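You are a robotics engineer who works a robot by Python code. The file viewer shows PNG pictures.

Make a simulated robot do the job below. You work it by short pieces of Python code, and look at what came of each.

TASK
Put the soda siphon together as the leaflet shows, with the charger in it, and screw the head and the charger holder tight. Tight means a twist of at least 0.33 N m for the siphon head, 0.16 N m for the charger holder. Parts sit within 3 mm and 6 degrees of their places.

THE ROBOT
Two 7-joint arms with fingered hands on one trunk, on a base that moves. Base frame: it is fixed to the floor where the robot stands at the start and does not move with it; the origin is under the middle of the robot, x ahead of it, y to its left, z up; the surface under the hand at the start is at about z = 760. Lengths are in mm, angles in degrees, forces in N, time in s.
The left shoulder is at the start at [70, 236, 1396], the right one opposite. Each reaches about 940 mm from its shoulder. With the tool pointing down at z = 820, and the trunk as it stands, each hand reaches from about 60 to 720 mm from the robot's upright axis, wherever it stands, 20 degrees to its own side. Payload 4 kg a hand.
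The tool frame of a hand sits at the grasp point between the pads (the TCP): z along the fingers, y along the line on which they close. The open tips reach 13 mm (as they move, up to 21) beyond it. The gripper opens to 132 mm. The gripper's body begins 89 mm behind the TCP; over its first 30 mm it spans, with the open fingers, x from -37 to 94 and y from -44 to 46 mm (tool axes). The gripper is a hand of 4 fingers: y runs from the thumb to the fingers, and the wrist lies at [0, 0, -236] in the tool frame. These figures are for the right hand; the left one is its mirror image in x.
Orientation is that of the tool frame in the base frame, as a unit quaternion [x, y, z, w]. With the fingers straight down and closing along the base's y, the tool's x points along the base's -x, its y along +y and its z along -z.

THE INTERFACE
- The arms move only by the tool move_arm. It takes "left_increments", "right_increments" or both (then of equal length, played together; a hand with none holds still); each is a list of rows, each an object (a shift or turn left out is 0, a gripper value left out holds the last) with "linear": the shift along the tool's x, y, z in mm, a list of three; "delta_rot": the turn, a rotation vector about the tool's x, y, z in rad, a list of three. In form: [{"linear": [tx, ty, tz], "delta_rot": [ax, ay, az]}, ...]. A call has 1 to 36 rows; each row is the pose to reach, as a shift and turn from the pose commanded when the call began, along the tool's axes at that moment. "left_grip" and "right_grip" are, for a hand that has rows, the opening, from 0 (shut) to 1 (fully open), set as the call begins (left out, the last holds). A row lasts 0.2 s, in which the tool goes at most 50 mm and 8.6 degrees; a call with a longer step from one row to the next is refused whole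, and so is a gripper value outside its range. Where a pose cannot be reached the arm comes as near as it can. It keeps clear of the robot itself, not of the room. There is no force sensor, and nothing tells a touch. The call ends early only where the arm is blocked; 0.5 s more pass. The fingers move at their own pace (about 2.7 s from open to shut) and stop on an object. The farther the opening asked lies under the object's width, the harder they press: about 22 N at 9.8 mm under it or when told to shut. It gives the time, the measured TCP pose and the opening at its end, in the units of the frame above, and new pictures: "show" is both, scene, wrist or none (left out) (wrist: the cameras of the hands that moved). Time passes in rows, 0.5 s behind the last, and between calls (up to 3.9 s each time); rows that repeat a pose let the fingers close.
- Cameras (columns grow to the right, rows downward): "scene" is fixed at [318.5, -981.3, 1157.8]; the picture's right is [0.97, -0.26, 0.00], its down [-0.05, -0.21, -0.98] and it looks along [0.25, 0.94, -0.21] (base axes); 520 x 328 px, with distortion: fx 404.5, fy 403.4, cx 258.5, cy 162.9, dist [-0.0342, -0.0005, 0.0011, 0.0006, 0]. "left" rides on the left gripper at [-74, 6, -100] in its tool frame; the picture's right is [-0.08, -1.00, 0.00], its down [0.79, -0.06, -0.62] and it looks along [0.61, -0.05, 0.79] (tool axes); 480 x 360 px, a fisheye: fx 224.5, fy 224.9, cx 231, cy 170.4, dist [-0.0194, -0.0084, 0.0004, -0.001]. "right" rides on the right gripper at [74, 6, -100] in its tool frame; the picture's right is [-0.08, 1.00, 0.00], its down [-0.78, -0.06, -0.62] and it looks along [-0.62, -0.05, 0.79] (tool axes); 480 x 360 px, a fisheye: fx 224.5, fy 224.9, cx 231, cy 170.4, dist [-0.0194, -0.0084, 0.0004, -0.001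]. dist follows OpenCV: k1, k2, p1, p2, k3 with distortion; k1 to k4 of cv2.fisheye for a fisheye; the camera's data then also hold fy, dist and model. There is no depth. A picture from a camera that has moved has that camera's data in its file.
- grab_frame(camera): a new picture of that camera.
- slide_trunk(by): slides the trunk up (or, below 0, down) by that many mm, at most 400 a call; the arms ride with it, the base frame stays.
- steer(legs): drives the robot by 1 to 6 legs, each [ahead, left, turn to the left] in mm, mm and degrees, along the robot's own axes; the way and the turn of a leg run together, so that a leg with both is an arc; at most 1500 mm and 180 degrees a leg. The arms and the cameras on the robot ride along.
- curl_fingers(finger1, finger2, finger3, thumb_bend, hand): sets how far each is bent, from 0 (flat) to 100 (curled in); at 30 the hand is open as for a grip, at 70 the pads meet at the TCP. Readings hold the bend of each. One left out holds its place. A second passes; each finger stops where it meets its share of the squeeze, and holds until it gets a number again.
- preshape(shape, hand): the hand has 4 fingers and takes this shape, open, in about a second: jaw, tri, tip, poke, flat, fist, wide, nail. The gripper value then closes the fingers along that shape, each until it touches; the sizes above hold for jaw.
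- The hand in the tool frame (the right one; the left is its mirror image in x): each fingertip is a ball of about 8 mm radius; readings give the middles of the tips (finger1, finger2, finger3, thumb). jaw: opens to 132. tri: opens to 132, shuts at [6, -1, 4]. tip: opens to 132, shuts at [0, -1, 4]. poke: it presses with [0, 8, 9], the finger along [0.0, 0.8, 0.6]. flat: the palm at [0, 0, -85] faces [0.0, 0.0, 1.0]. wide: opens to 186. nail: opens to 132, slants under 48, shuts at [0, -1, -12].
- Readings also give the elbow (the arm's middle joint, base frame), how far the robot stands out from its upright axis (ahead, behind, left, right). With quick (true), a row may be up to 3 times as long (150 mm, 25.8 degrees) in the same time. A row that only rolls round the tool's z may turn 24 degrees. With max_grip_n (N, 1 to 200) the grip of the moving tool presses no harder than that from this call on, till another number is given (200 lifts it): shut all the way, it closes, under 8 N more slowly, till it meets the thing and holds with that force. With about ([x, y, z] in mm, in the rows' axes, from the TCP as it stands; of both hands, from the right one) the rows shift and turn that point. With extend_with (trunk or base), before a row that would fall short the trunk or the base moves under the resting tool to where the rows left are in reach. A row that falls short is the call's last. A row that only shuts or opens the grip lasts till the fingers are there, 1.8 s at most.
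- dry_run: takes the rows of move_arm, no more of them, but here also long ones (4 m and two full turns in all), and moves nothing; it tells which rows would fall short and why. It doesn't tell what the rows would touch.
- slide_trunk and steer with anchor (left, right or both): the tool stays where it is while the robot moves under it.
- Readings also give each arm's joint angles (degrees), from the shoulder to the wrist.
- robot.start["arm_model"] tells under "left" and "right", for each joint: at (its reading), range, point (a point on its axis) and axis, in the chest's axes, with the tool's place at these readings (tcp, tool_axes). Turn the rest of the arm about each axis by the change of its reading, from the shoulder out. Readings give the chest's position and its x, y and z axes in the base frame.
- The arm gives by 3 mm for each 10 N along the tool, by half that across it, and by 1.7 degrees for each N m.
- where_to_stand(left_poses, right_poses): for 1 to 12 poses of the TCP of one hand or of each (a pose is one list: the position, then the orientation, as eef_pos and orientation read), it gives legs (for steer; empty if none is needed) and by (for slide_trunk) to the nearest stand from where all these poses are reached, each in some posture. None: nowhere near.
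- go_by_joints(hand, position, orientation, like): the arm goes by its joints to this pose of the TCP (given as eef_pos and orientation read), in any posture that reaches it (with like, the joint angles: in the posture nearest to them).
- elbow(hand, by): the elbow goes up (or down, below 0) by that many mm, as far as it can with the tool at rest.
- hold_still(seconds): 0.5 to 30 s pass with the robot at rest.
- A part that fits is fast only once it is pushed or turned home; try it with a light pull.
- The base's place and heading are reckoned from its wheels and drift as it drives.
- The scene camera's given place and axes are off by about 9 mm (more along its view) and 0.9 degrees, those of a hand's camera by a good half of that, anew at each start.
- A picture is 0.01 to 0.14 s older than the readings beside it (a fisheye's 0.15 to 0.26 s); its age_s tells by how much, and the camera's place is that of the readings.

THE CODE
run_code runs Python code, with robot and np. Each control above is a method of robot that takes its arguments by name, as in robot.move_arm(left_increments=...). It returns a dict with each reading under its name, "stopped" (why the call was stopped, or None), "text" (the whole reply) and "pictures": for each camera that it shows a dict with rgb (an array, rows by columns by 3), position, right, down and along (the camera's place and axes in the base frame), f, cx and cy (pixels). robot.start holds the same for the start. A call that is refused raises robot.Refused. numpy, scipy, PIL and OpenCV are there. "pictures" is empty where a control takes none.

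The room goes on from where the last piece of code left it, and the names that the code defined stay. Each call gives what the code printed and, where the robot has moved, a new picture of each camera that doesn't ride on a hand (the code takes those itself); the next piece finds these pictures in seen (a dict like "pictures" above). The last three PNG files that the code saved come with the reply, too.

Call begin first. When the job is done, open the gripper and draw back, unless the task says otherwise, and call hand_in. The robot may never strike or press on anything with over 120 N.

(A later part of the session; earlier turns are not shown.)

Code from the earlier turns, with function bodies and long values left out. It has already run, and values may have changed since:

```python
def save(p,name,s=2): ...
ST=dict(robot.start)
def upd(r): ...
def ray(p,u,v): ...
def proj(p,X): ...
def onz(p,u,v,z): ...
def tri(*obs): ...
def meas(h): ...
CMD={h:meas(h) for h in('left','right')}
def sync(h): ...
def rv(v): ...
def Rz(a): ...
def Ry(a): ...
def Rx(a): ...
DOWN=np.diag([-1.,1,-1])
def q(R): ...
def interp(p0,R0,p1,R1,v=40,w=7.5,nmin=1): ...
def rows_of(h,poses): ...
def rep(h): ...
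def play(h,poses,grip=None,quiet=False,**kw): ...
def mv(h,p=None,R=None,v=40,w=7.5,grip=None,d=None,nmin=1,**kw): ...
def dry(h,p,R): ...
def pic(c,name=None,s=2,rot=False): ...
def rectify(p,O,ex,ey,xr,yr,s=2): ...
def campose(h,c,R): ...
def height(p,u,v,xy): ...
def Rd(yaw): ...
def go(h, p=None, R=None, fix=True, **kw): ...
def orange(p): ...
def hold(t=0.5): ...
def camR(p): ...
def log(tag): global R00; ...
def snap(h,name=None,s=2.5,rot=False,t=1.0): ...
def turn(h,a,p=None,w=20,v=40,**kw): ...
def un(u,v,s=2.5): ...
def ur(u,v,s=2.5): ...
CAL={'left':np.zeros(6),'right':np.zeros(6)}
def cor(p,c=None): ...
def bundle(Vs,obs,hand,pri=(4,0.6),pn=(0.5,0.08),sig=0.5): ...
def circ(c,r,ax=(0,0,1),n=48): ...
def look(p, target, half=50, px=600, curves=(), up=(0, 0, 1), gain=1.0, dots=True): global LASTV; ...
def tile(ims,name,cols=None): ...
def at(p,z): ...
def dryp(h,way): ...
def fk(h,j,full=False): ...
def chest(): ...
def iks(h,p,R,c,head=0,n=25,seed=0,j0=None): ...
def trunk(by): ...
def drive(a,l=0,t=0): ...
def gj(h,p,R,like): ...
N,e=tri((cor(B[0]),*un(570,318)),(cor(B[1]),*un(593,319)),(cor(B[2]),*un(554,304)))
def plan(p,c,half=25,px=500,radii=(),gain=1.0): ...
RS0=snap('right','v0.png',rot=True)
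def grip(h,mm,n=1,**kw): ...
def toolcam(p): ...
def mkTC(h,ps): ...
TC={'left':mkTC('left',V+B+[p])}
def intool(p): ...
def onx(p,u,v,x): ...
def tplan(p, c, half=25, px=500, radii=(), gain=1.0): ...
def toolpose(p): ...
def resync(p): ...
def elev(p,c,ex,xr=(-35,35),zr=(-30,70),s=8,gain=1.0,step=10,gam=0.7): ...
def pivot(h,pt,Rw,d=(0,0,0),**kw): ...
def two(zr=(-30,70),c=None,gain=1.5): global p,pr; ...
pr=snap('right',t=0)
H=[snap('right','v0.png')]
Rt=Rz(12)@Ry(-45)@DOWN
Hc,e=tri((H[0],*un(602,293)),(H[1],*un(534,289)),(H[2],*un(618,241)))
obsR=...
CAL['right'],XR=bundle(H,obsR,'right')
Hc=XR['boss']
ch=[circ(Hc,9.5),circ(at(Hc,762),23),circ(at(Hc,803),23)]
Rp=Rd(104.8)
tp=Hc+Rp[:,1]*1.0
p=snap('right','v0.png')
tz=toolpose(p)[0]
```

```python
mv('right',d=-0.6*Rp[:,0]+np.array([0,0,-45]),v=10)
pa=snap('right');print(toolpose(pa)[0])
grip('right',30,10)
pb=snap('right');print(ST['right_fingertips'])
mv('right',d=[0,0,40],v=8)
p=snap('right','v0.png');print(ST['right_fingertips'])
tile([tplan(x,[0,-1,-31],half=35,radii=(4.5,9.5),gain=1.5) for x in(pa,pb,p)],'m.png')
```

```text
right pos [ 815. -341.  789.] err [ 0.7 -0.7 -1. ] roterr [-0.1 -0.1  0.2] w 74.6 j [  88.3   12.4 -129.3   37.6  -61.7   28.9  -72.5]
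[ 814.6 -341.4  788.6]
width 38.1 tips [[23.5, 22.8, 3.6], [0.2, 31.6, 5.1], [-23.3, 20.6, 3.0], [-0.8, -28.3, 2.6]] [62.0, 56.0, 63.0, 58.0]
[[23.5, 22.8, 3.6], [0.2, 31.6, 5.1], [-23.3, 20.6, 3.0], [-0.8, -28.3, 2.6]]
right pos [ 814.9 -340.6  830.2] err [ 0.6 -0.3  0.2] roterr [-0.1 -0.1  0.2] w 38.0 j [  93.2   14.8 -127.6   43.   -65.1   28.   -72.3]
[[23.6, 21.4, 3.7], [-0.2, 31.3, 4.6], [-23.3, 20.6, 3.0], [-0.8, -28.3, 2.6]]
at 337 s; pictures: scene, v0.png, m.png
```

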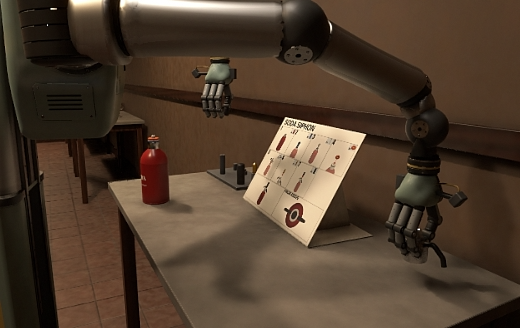

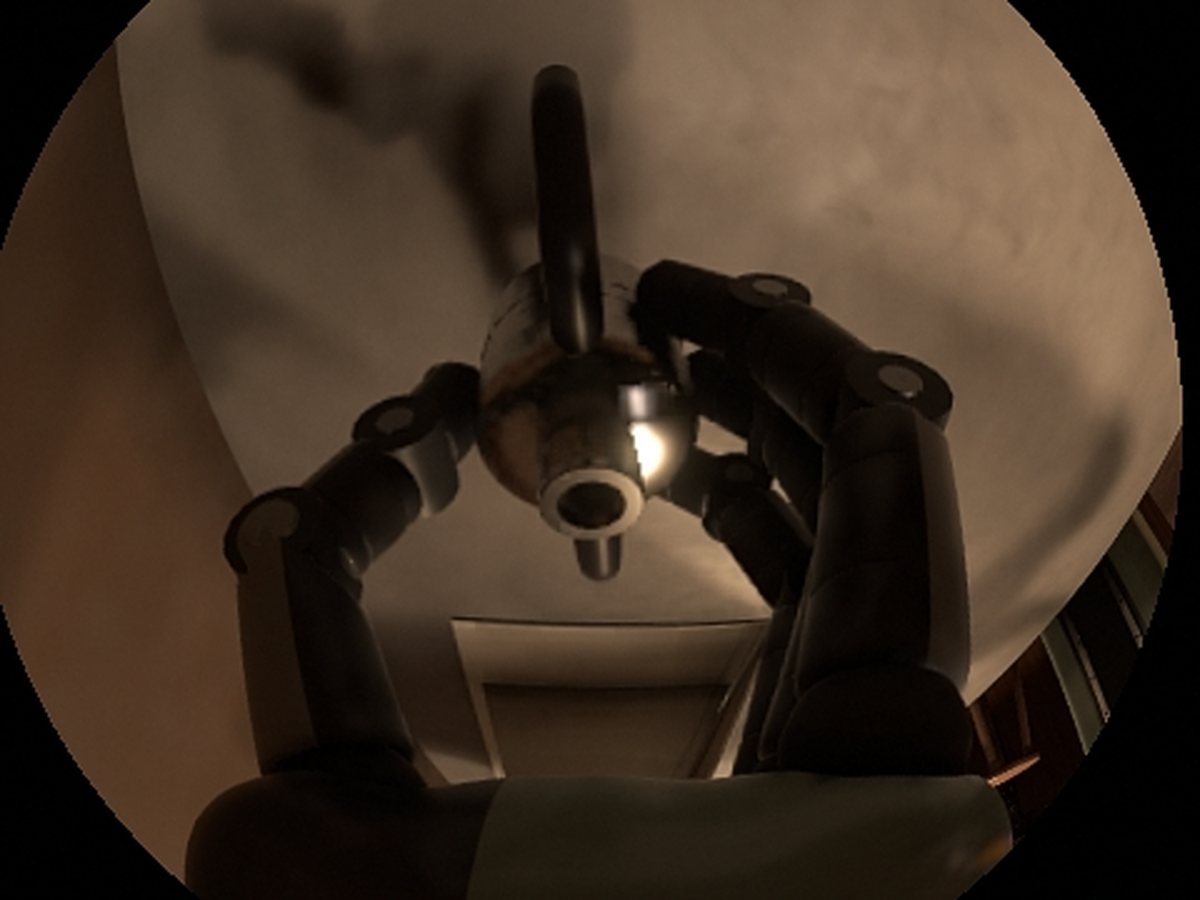

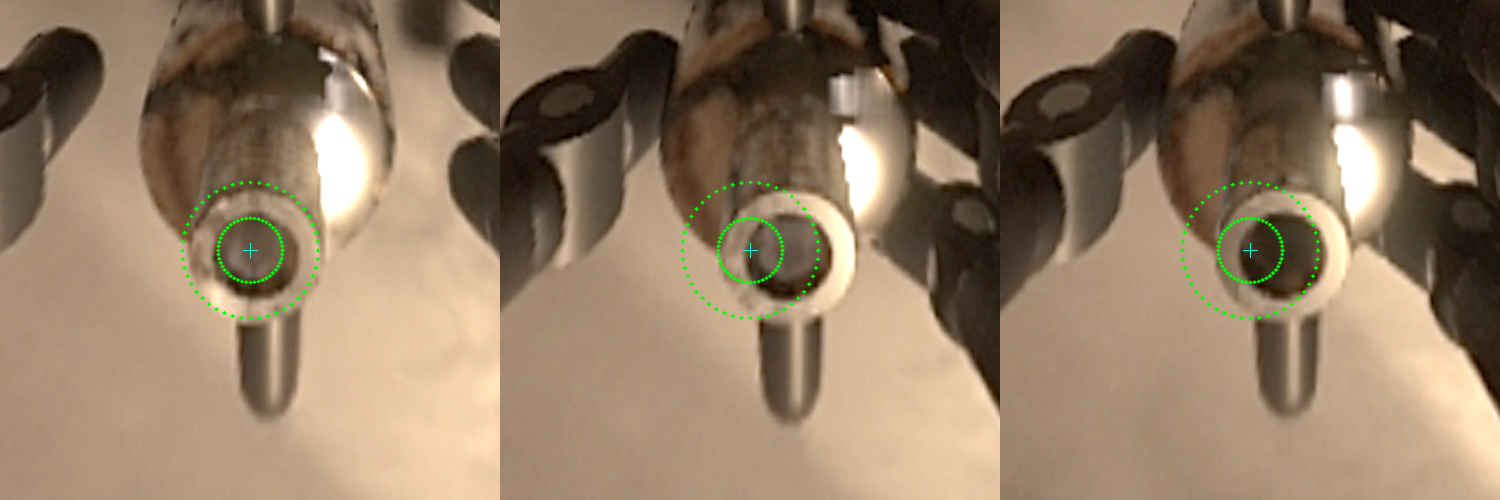

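```python
mv('right',[780,-340,930],v=20);mv('right',[620,-320,1020],v=30)
trunk(100)
drive(-280,228)
Rsl=Rz(-90)@Ry(-60)@Rd(180)
tL=campose('left',[N[0]-15,N[1]+235,985],Rsl);print(tL)
c0=chest()[0]
for j in iks('left',tL,Rsl,c0,n=6,j0=ST['left_joint angles']): print('view',j)
for A in(-30,-60,-80):
  Rh=Rz(A)@Ry(-85)@DOWN
  for j in iks('left',at(N,850),Rh,c0-[0,0,60],n=8,j0=[60,40,-60,100,0,0,0]): print('hold',A,j,fk('left',j,1)[2][3]+c0-[0,0,60])
for j in iks('right',at(N,975),Rd(180),c0-[0,0,60],n=6,j0=ST['right_joint angles']): print('right',j)
```

```text
right pos [ 778.3 -339.6  931.7] err [-1.7  0.4  1.7] roterr [-0.  -0.3  0.2] w 37.1 j [ 105.8   25.1 -120.9   64.4  -74.    22.8  -67.1]
right pos [ 618.9 -320.5 1020.1] err [-1.1 -0.5  0.1] roterr [-0.1 -0.1  0.2] w 37.2 j [ 128.9   41.8 -123.1  111.5  -74.7   23.8  -41.2]
None [126.7, -69.6, 1321.8]
left pos [ 531.2  269.9 1145.6] err [-3.7  0.5 -4.5] roterr [-0.1  0.   0.4] w 51.4 j [ 150.    62.6 -135.3  127.1  -84.    25.4   16.4]
right pos [ 617.2 -319.1 1120. ] err [-2.8  0.9  0. ] roterr [-0.1 -0.1  0.2] w 37.3 j [ 129.2   41.8 -123.   111.6  -74.9   24.1  -41.2]
None [-152.2, 159.5, -0.6] [-149.8  161.4 1321.3] dyaw 0.45
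left pos [ 251.   505.4 1144.7] err [-4.7  1.8 -4.9] roterr [-0.1  0.   0.3] w 51.4 j [ 150.    62.6 -135.2  127.2  -84.    25.4   16.5]
right pos [ 343.6  -84.3 1120.4] err [-1.9  0.8  0.9] roterr [-0.2 -0.1  0.2] w 37.1 j [ 129.2   41.8 -123.   111.5  -74.9   24.1  -41.2]
[310.4 422.8 999.1]
view [ 64.   75.4 -83.2  96.9 -46.8  47.2 -60.4]
hold -30 [ -5.   54.2 -57.8 112.1  35.1   5.6 124.1] [ -85.9  659.9 1037.6]
hold -30 [ 20.1  57.8 -92.  110.5  53.1   0.6 131.2] [ -11.2  671.1 1064.4]
hold -30 [-15.5  48.8 -41.8 112.7  24.3   7.6 119.5] [-125.8  641.2 1020.9]
hold -60 [ -3.3  55.3 -36.2 100.4  -9.4  32.3 123.8] [ -69.8  668.8 1049. ]
hold -60 [ 28.3  64.2 -85.1  99.8  23.4  31.  140.2] [   4.4  692.7 1106.6]
hold -60 [  5.6  60.3 -51.7 100.5   3.1  32.6 130.1] [ -44.8  683.1 1072.3]
hold -80 [ 17.6  53.3 -46.   85.  -35.8  49.2 112.6] [   6.2  658.7 1054.7]
hold -80 [ 37.2  59.9 -82.7  87.4   0.4  52.4 134.1] [  41.7  678.6 1105.7]
right [ 111.9  -16.6 -113.9   76.5  -65.    27.4  -85.3]
at 346 s; pictures: scene
```

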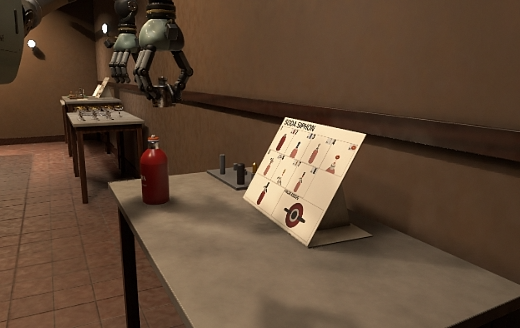

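```python
drive(0,90)
print(dryp('left',[([310,520,1080],Rz(-45)@Ry(-30)@Rd(180)),(tL,Rsl)]))
```

```text
None [-153.6, 247.1, -0.5] [-149.8  251.3 1321. ] dyaw -0.17
left pos [ 251.9  593.9 1144.9] err [-4.8  1.6 -4.4] roterr [-0.1  0.   0.3] w 51.4 j [ 150.    62.6 -135.2  127.2  -84.    25.4   16.5]
right pos [ 342.     5.3 1121.4] err [-2.7  2.   2.2] roterr [-0.2 -0.   0. ] w 37.1 j [ 129.2   41.7 -122.9  111.6  -75.    24.1  -41.1]
5 rows: every row is in reach
at 349 s; pictures: scene
```

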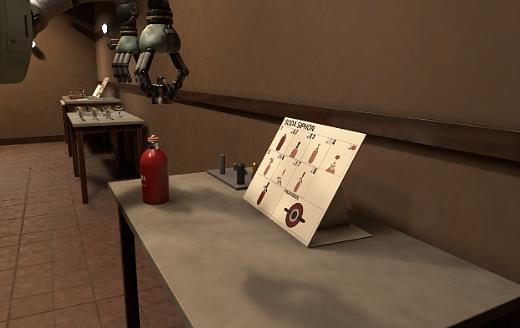

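```python
mv('left',[310,540,1080],Rz(-45)@Ry(-30)@Rd(180),grip=1.0);mv('left',tL+[0,10,0],Rsl)
pl=snap('left');resync(pl)
p=snap('right',t=0);resync(p)
turn('right',-14.8,[330,150,1080]);mv('right',[N[0],N[1],1045],Rd(90),v=25)
pr=snap('right','v1.png');pl=snap('left','v0.png',rot=True,t=0);resync(pr)
tile([elev(pl,N,[-1,0,0],xr=(-50,50),zr=(-30,130),s=6,gain=1.3)],'m.png')
```

```text
left pos [ 306.2  541.7 1074.2] err [-3.8  1.7 -5.8] roterr [-0.1 -0.   0.3] w 128.0 j [ 134.9   85.9 -130.4  132.8  -61.2    3.6    4. ]
left pos [307.1 432.  993.8] err [-3.3 -0.8 -5.3] roterr [ 0.1 -0.   0.3] w 132.1 j [  94.3   71.3 -124.1  108.8  -20.2   38.6  -42. ]
resync left [-2.4  0.4 -4.9] [-0.   0.   0.5]
resync right [-2.7  1.7  1.6] [-0.3 -0.1  0.1]
right pos [ 329.2  153.5 1077.9] err [-0.8  3.5 -2.1] roterr [0.3 0.2 0.4] w 37.5 j [ 118.3   24.  -113.3  110.2  -70.6   20.2   -6.8]
right pos [ 320.4  314.8 1045.1] err [1.  3.4 0.1] roterr [0.  0.2 0.2] w 37.8 j [ 111.8   -0.8 -110.1   93.4  -68.3   20.6    3.5]
resync right [ 1.1  2.8 -0.5] [-0.1  0.   0.2]
at 358 s; pictures: scene, v1.png, v0.png, m.png
```

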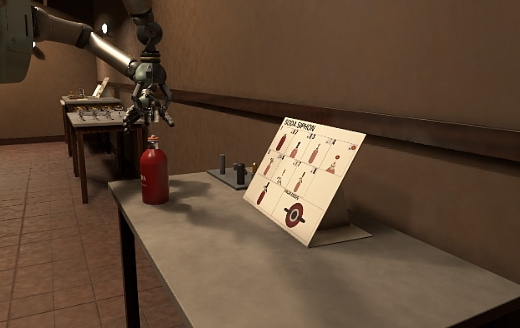

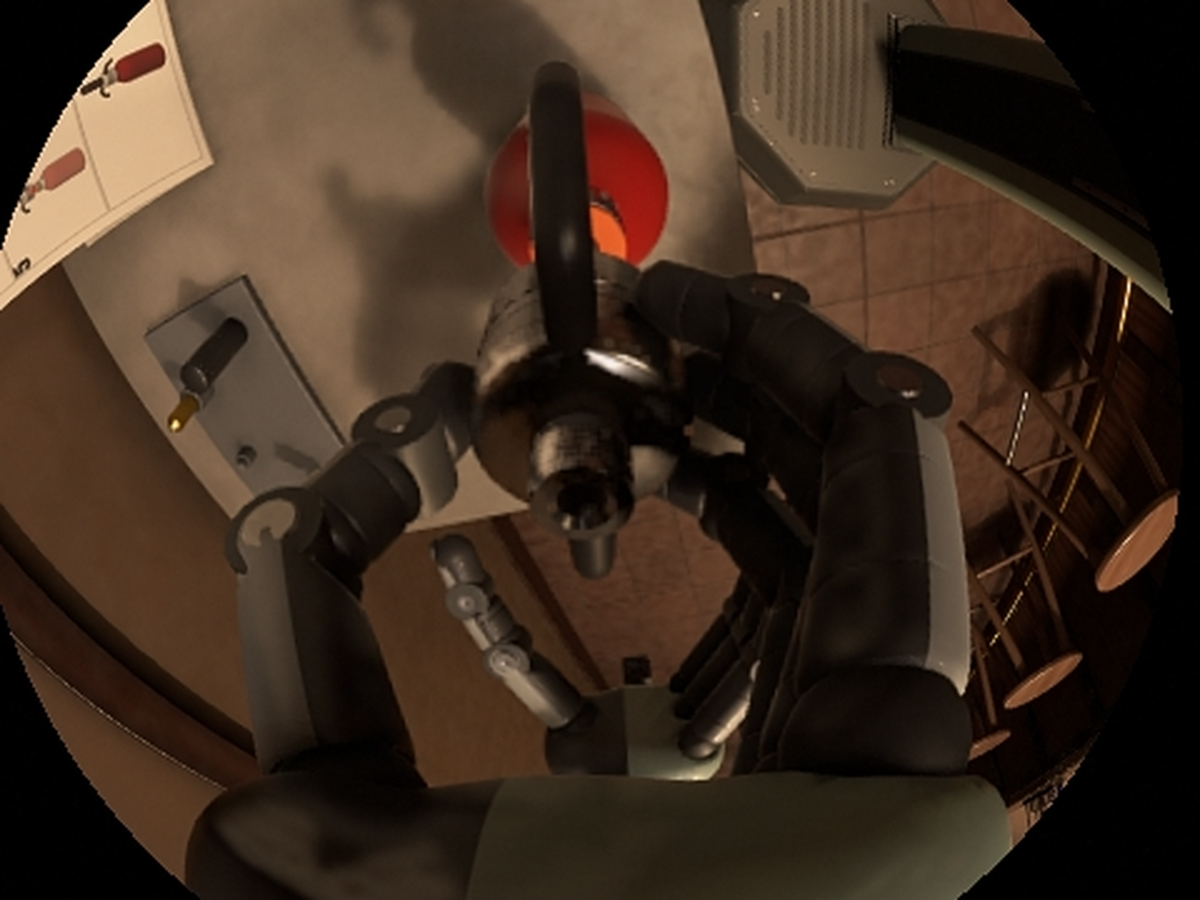

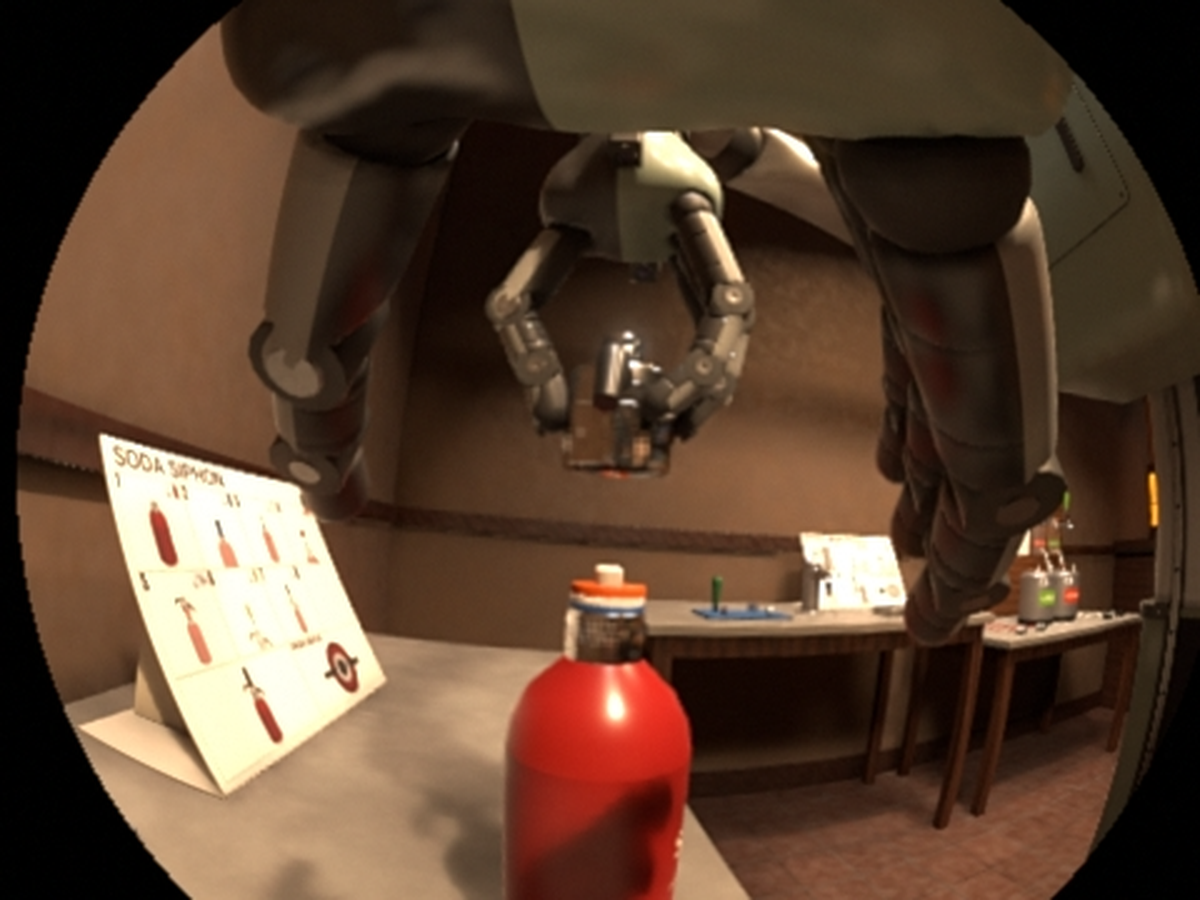

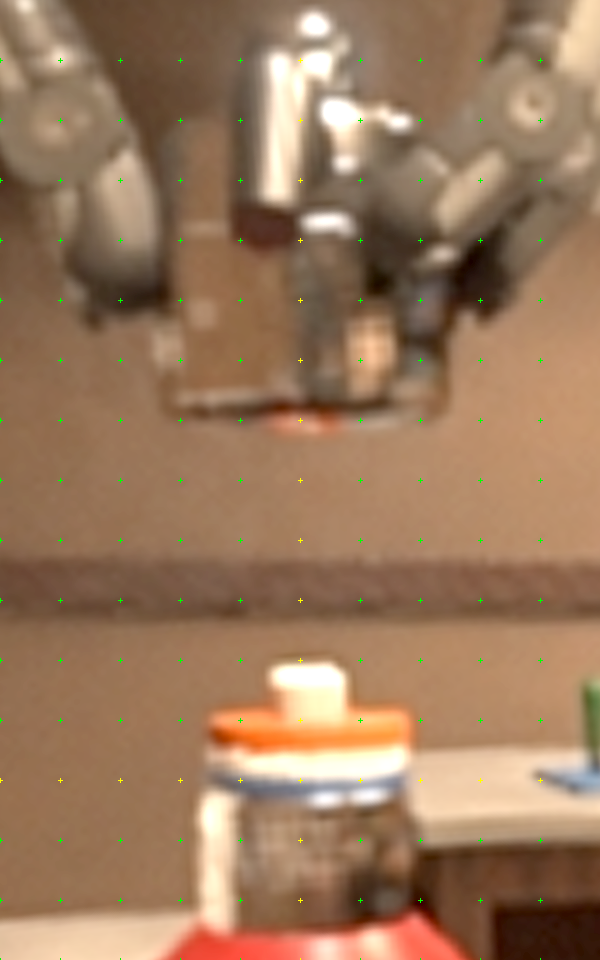

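```python
prA,plA=pr,pl
mv('right',[N[0],N[1]+2,1018],Rd(90),v=10)
prA=snap('right');plA=snap('left',t=0)
turn('right',90)
pr=snap('right');pl=snap('left',t=0)
kw=dict(xr=(-40,40),zr=(-30,100),s=6,gain=1.3)
tile([elev(plA,N,[-1,0,0],**kw),elev(pl,N,[-1,0,0],**kw)],'m.png')
kw['gain']=2
tile([elev(prA,N,[1,0,0],**kw),elev(pr,N,[0,1,0],**kw)],'m2.png')
print(toolpose(prA)[0],toolpose(pr)[0],ST['right_fingertips'])
```

```text
right pos [ 318.6  313.  1016.3] err [-0.8 -0.4 -1.7] roterr [-0.2  0.2 -0.3] w 37.2 j [ 108.9   -1.1 -111.6   93.4  -67.    17.6    4.2]
right pos [ 318.6  312.  1018.7] err [-0.8 -1.4  0.7] roterr [ 0.3  0.1 -0.1] w 37.2 j [ 119.7   -5.2 -123.9   96.8  -50.1   25.2  -78.4]
[ 319.3  312.9 1016.7] [ 318.   312.1 1017.5] [[22.5, 21.8, 4.5], [0.3, 30.5, 5.4], [-23.5, 19.1, 3.0], [-0.1, -28.6, 4.3]]
at 363 s; pictures: scene, m.png, m2.png
```

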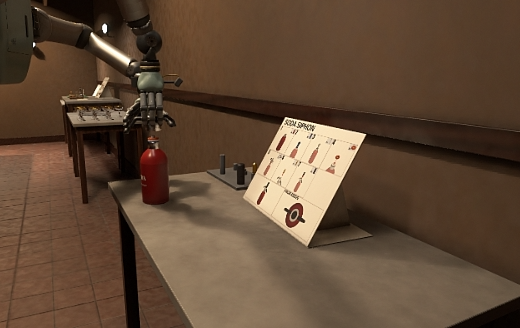

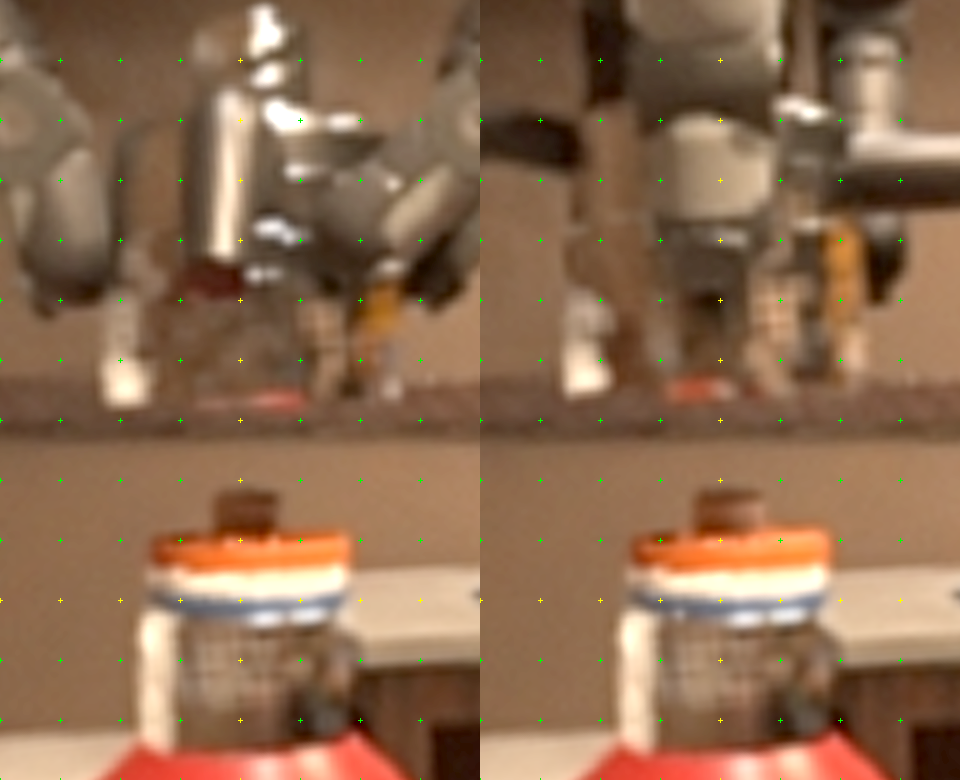

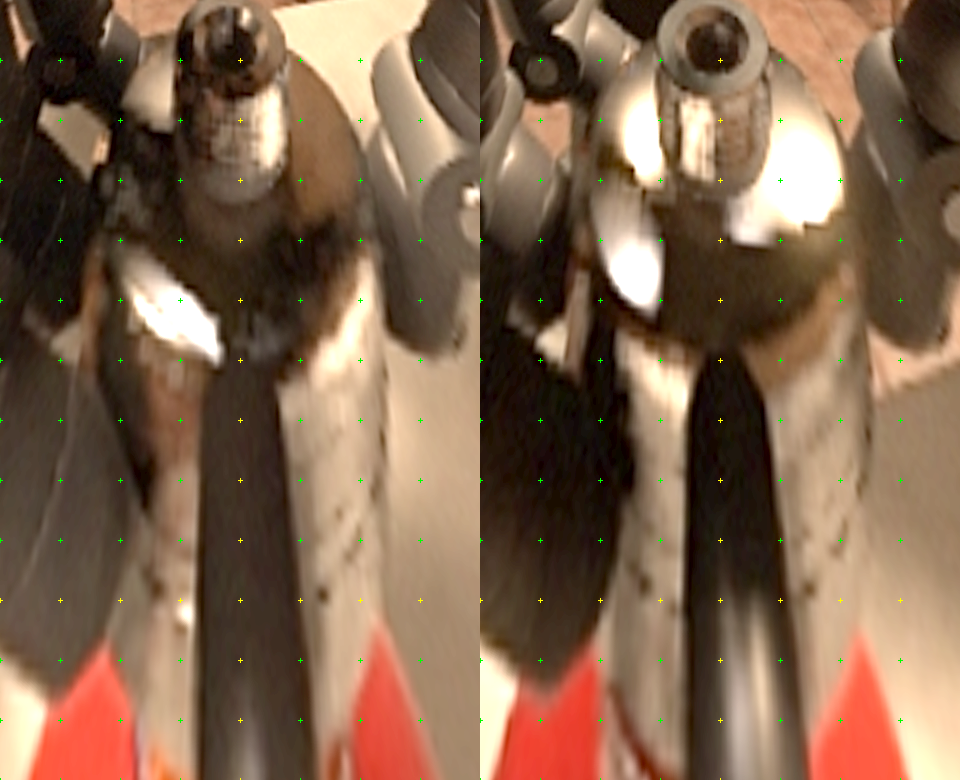

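```python
tile([plan(prA,at(N,890),half=60,px=600,radii=(42.5,),gain=1.3),plan(pr,at(N,890),half=60,px=600,radii=(42.5,),gain=1.3),
      plan(prA,at(N,992),half=40,px=600,radii=(24.5,),gain=1.5),plan(pr,at(N,992),half=40,px=600,radii=(24.5,),gain=1.5)],'m.png',2)
```

```text
at 363 s; pictures: m.png
```

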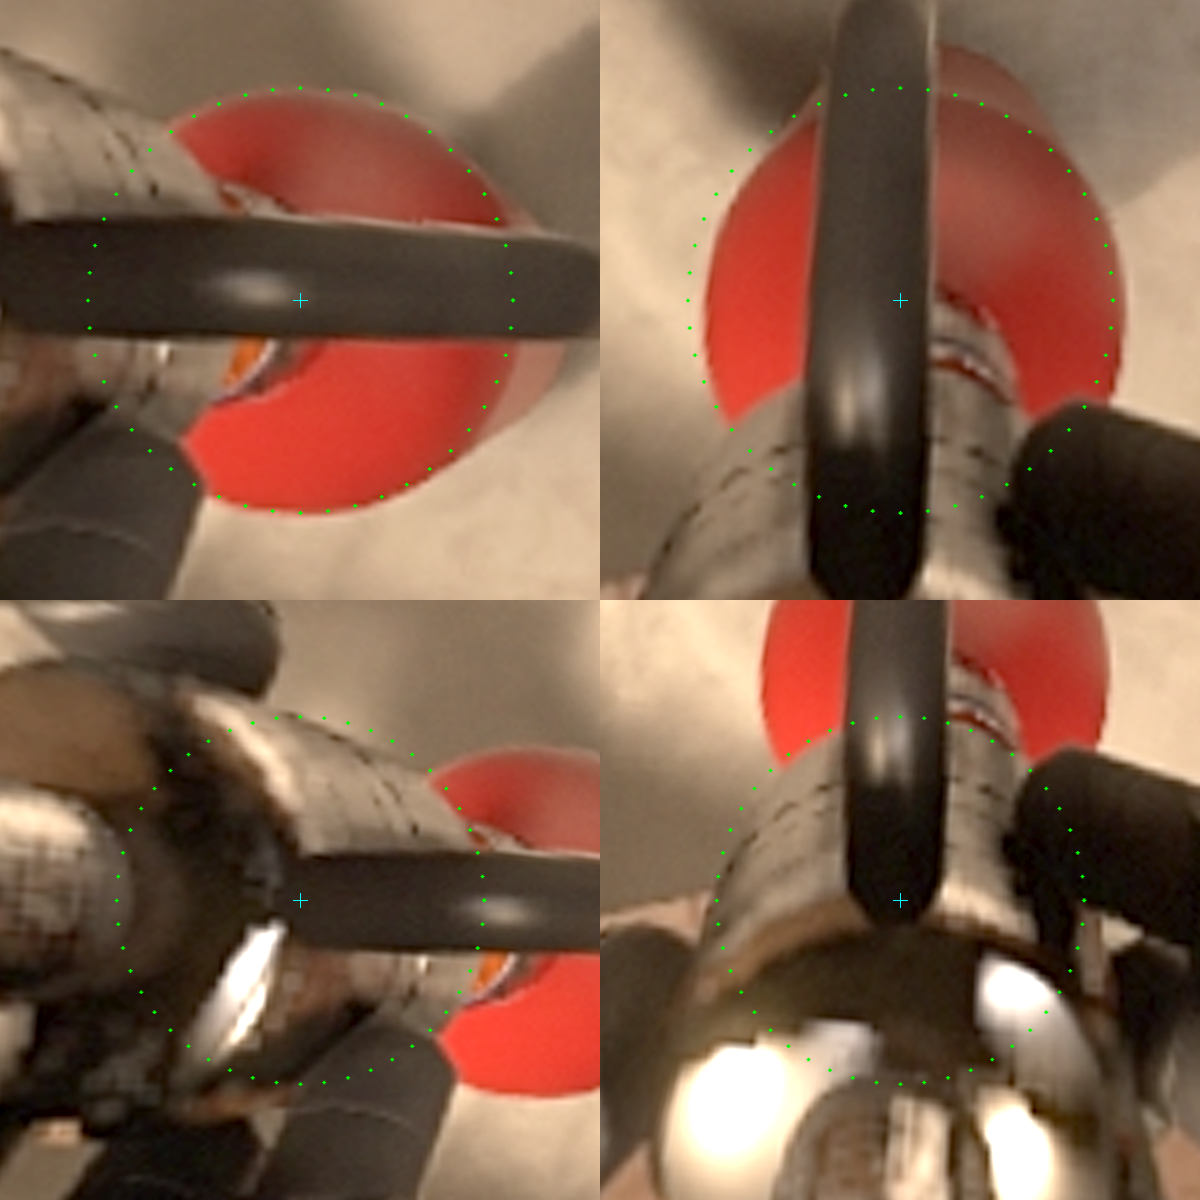

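```python
pivot('right',at(N,990),Rx(-1.2),d=[-2,-3.3,-6],v=4)
mv('right',d=[0,0,-15],v=4)
def chk(zr=(-30,70)):
    global pr,pl
    pr=snap('right');pl=snap('left',t=0)
    a=elev(pl,N,[-1,0,0],xr=(-40,40),zr=zr,s=6,gain=1.3);b=elev(pr,N,[0,1,0],xr=(-50,50),zr=(zr[1]-160,zr[1]),s=6,gain=1.8)
    a=np.vstack([a,np.zeros((b.shape[0]-a.shape[0],a.shape[1],3),np.uint8)])
    tile([a,b],'m.png');print(toolpose(pr)[0],ST['right_fingertips'])
chk()
```

```text
right pos [ 316.9  310.4 1012.2] err [-0.5 -0.3  0.2] roterr [ 0.3 -0.  -0.3] w 37.4 j [ 119.3   -6.  -124.3   96.6  -50.7   24.9  -77.9]
right pos [317.8 309.2 997.8] err [ 0.4 -1.5  0.8] roterr [ 0.3 -0.  -0.3] w 37.4 j [ 117.7   -6.4 -125.2   96.1  -50.1   23.6  -78.1]
[317.4 309.4 998.4] [[22.5, 21.8, 4.5], [0.3, 30.5, 5.4], [-23.5, 19.1, 3.0], [-0.1, -28.6, 4.3]]
at 366 s; pictures: scene, m.png
```

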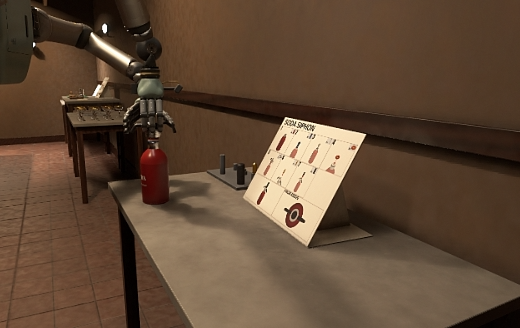

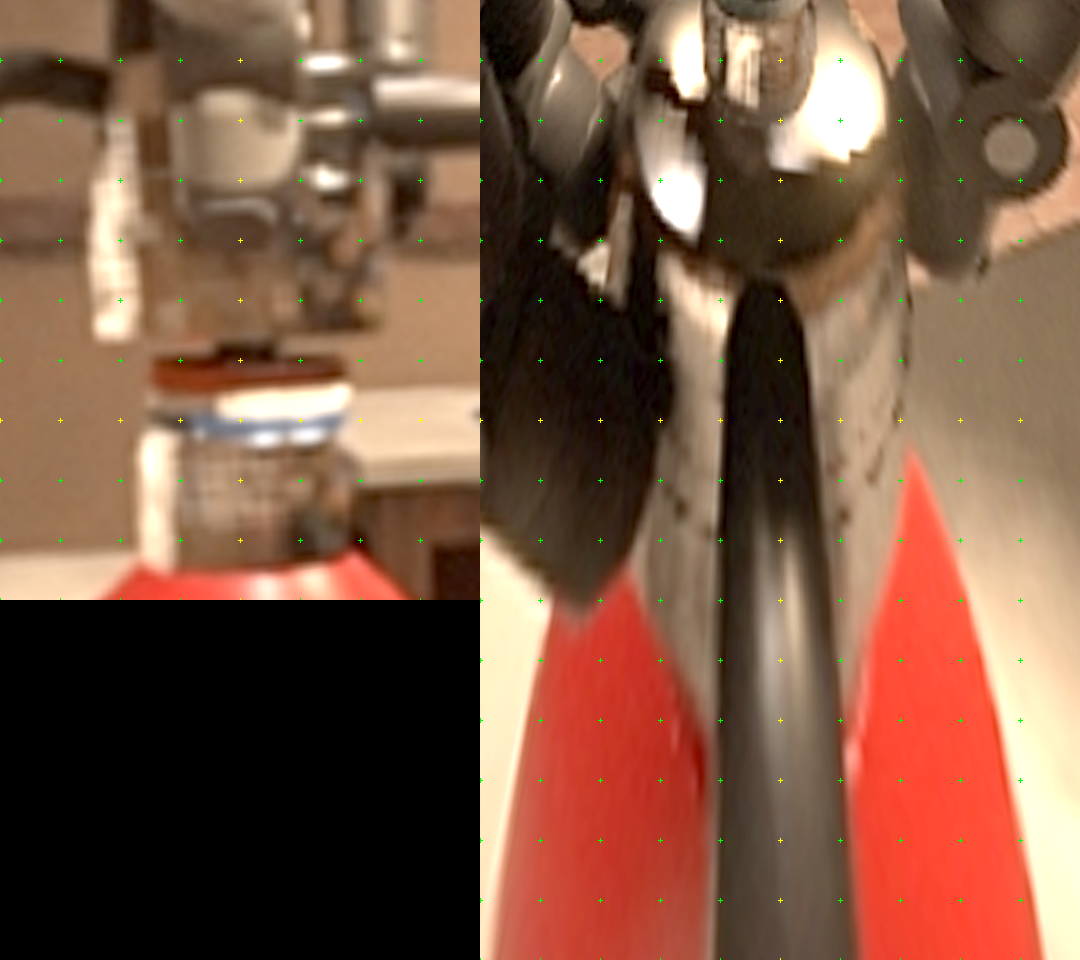

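```python
mv('right',d=[-1.4,0,0],v=1);hold(0.5)
mv('right',d=[0,0,-13],v=1.5)
chk()
```

```text
right pos [316.6 308.8 998.2] err [ 0.6 -1.9  1.2] roterr [ 0.3 -0.  -0.3] w 37.4 j [ 117.7   -6.4 -125.1   96.4  -50.1   23.4  -77.8]
right pos [316.5 310.1 984.7] err [ 0.5 -0.6  0.7] roterr [ 0.3 -0.  -0.3] w 37.1 j [ 116.2   -6.9 -125.9   95.9  -49.6   22.1  -78. ]
[315.9 308.3 984.7] [[22.5, 21.8, 4.5], [0.3, 30.5, 5.4], [-23.5, 19.1, 3.0], [-0.1, -28.6, 4.3]]
at 370 s; pictures: scene, m.png
```

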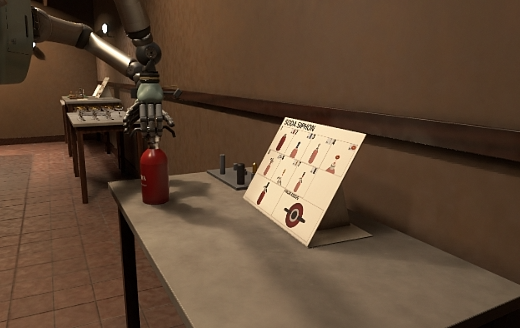

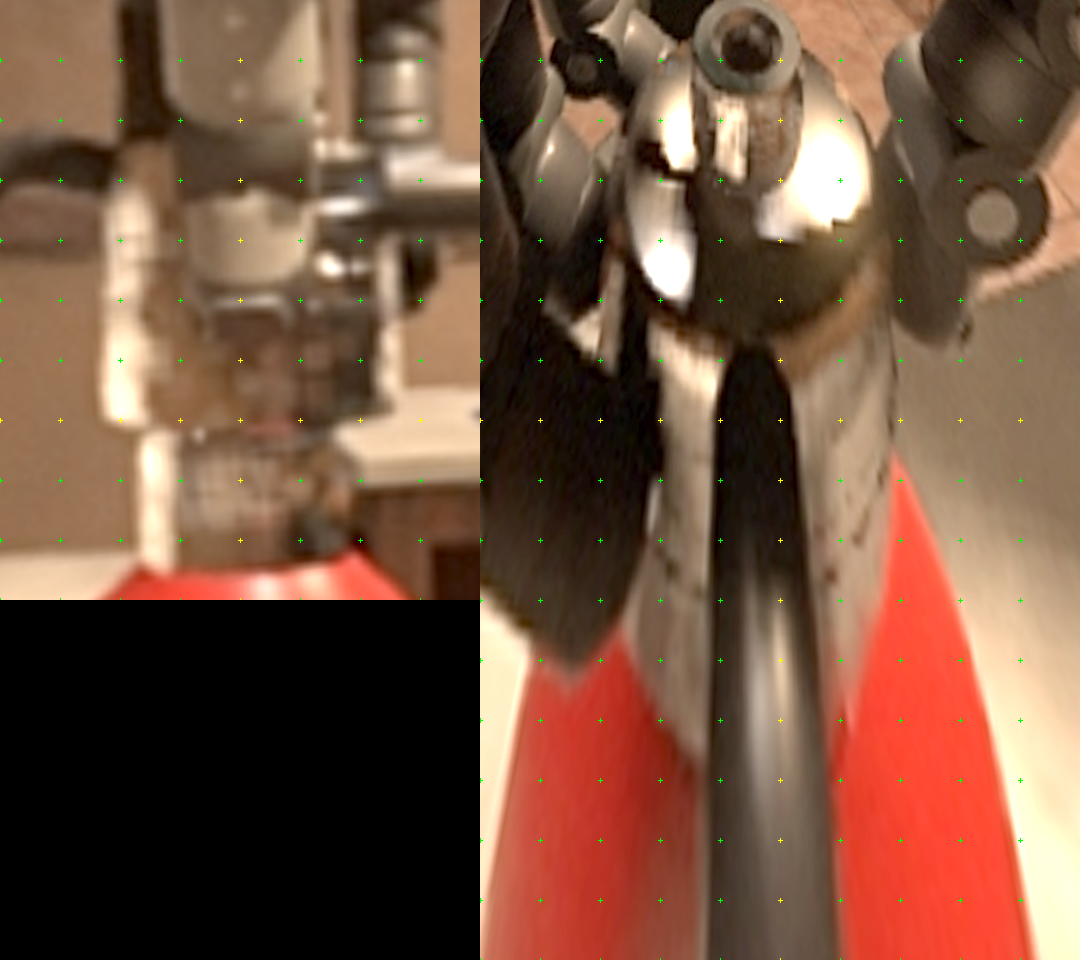

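```python
mv('right',d=[0.5,0.7,0],v=1,quiet=True)
ims=[]
for i in range(4):
    mv('right',d=[0,0,-3],v=1.5,quiet=True)
    pr=snap('right',t=0.7);pl=snap('left',t=0);print(CMD['right'][0],toolpose(pr)[0],ST['right_width'])
    ims.append(elev(pl,N,[-1,0,0],xr=(-32,32),zr=(-35,60),s=6,gain=1.3))
    if toolpose(pr)[0][2]-CMD['right'][0][2]>3.2: break
tile(ims,'m.png')
```

```text
[316.5 311.4 981. ] [313.8 310.3 981.2] 37.1
[316.5 311.4 978. ] [315.3 310.3 977.4] 37.1
[316.5 311.4 975. ] [316.9 310.3 976.5] 37.2
[316.5 311.4 972. ] [317.2 310.2 976.1] 37.6
at 377 s; pictures: scene, m.png
```

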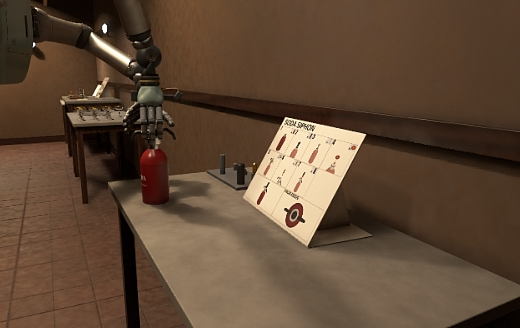

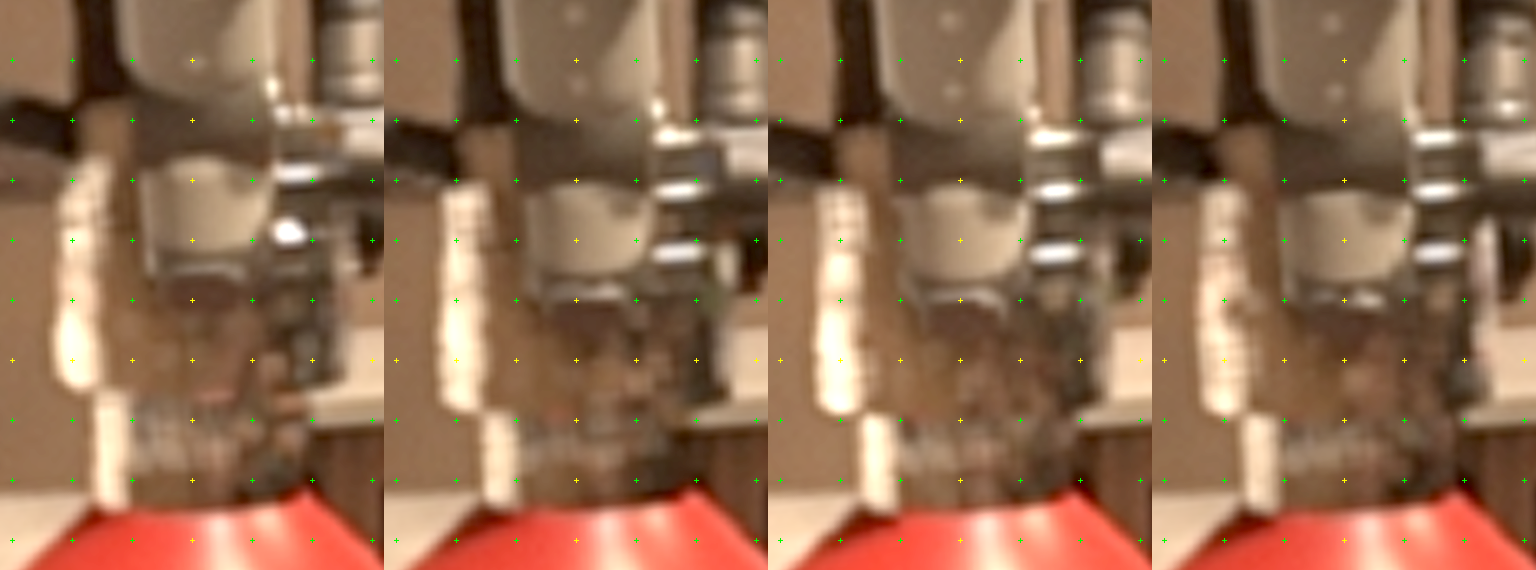

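```python
mv('right',d=[0,0,3.5],v=2)
Bc=np.array([318.3,308.5,840])
Rh=Rz(-45)@Ry(-85)@DOWN
pre=Bc-Rh[:,2]*130
print(pre,Rh[:,2]*100,Rh[:,0]*100)
Rm1=Rz(-60)@Ry(-70)@Rd(180)
Rm2=Rm1@Rz(-90);Rm3=Rm1@Rz(-179)
print(dryp('left',[([250,520,980],Rm1),([250,520,980],Rm2),([250,520,980],Rm3),(pre,Rh),(Bc,Rh)]))
Rm2=Rm1@Rz(90);Rm3=Rm1@Rz(179)
print(dryp('left',[([250,520,980],Rm1),([250,520,980],Rm2),([250,520,980],Rm3),(pre,Rh),(Bc,Rh)]))
```

```text
right pos [316.9 309.8 976.5] err [ 0.4 -1.6  1. ] roterr [ 0.4 -0.  -0.5] w 37.6 j [ 115.2   -7.2 -126.3   95.4  -49.4   21.5  -78.1]
[226.7 400.1 851.3] [ 70.4 -70.4  -8.7] [ -6.2   6.2 -99.6]
15 rows: left hand would fall short: row 10, 11, 12, 13, 14, 15 (row 10: joint 1, 7 at its end (1 is at the shoulder); short by 2.0 mm and 28.0 degrees; another posture of the arm reaches the last pose; with extend_with the robot looks for a place from which the rows are in reach)
15 rows: left hand would fall short: row 9, 10, 11, 12, 13, 14, 15 (row 9: joint 1, 7 at its end (1 is at the shoulder); short by 1.0 mm and 5.0 degrees; another posture of the arm reaches the last pose; with extend_with the robot looks for a place from which the rows are in reach)
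at 377 s; pictures: scene
```

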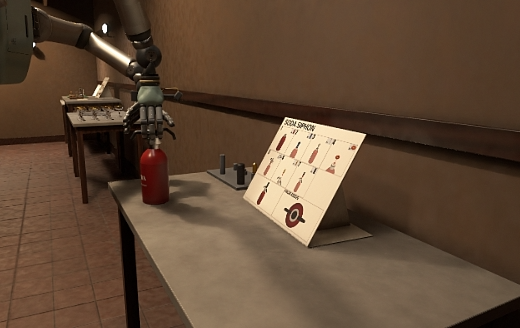

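```python
mv('left',[290,500,985],Rsl);mv('left',[230,500,930],Rz(-60)@Ry(-78)@Rd(180))
print(ST['left_elbow'])
r=upd(robot.elbow(hand='left',by=-200));print(r['stopped'],rep('left'),ST['left_elbow'])
R1=CMD['left'][1];P1=CMD['left'][0]
print(dryp('left',[(P1,R1@Rz(-90)),(P1,R1@Rz(-179)),(pre,Rh),(Bc,Rh)]))
```

```text
left pos [287.  499.7 984.2] err [-3.  -0.3 -0.8] roterr [0.1 0.  0.1] w 132.1 j [  94.1   77.8 -123.8  105.   -28.2   45.8  -51.9]
left pos [228.9 501.5 930.1] err [-1.1  1.5  0.1] roterr [ 0.   0.1 -0.1] w 132.1 j [  57.6   84.4 -126.3  111.8   31.8   34.6  -39.8]
[-38.2, 830.1, 1270.5]
None left pos [230.  502.6 931. ] err [0.  2.6 1. ] roterr [-0.1  0.1 -0.3] w 132.1 j [-44.3  68.7  -2.  112.3  -7.5  36.9 -55.1] [-142.2, 806.2, 1207.9]
12 rows: left hand would fall short: row 9, 10, 11, 12 (row 9: joint 3, 7 at its end (1 is at the shoulder); short by 9.0 mm and 46.0 degrees; another posture of the arm reaches the last pose; with extend_with the robot looks for a place from which the rows are in reach)
at 384 s; pictures: scene
```

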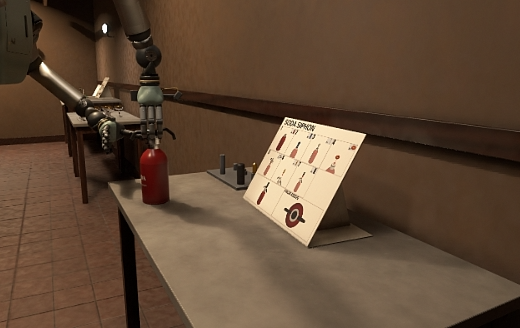

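```python
play('left',[(P1,R1@Rz(-18*i)) for i in range(1,11)])
print(dryp('left',[(pre,Rh),(Bc,Rh)]))
for j in iks('left',Bc,Rh,chest()[0],n=5,j0=ST['left_joint angles']): print(j)
```

```text
left pos [227.9 501.7 932.1] err [-2.1  1.7  2.1] roterr [-0.2  0.3 -0. ] w 132.1 j [-37.4  44.6  16.5 110.5 -47.7  31.4 109.8]
4 rows: every row is in reach
[-15.8  23.6 -21.2  95.8 -18.8  16.9  98.9]
[ 21.2  45.1 -89.6  94.   39.3  12.1 132.5]
[ -0.8  40.3 -54.4  96.   14.   17.5 117.9]
at 386 s; pictures: scene
```

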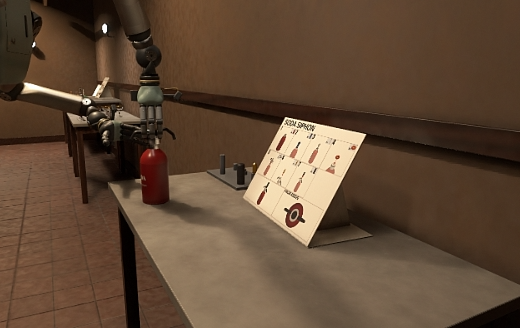

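```python
mv('left',pre,Rh,v=25)
pl=snap('left');resync(pl)
mv('left',Bc-Rh[:,2]*60,Rh,v=15)
pl=snap('left','v0.png');print(toolpose(pl)[0])
tile([look(pl,at(Bc,830),110,800,[circ(at(Bc,762),42.5),circ(at(Bc,840),42.5),circ(at(Bc,890),42.5)])],'m.png')
```

```text
left pos [225.5 400.5 855.2] err [-1.2  0.4  3.9] roterr [-0.2  0.2 -0.2] w 132.1 j [-36.1  23.6   1.2 105.2 -34.5  24.6  94. ]
resync left [0.1 1.9 3.4] [-0.2  0.2 -0.2]
left pos [276.8 351.1 844.8] err [ 0.8  0.3 -0.4] roterr [ 0.1 -0.4  0.3] w 132.1 j [-26.5  18.9  -5.  100.4 -33.   18.7  91.8]
[276.9 351.3 844.3]
at 392 s; pictures: scene, v0.png, m.png
```

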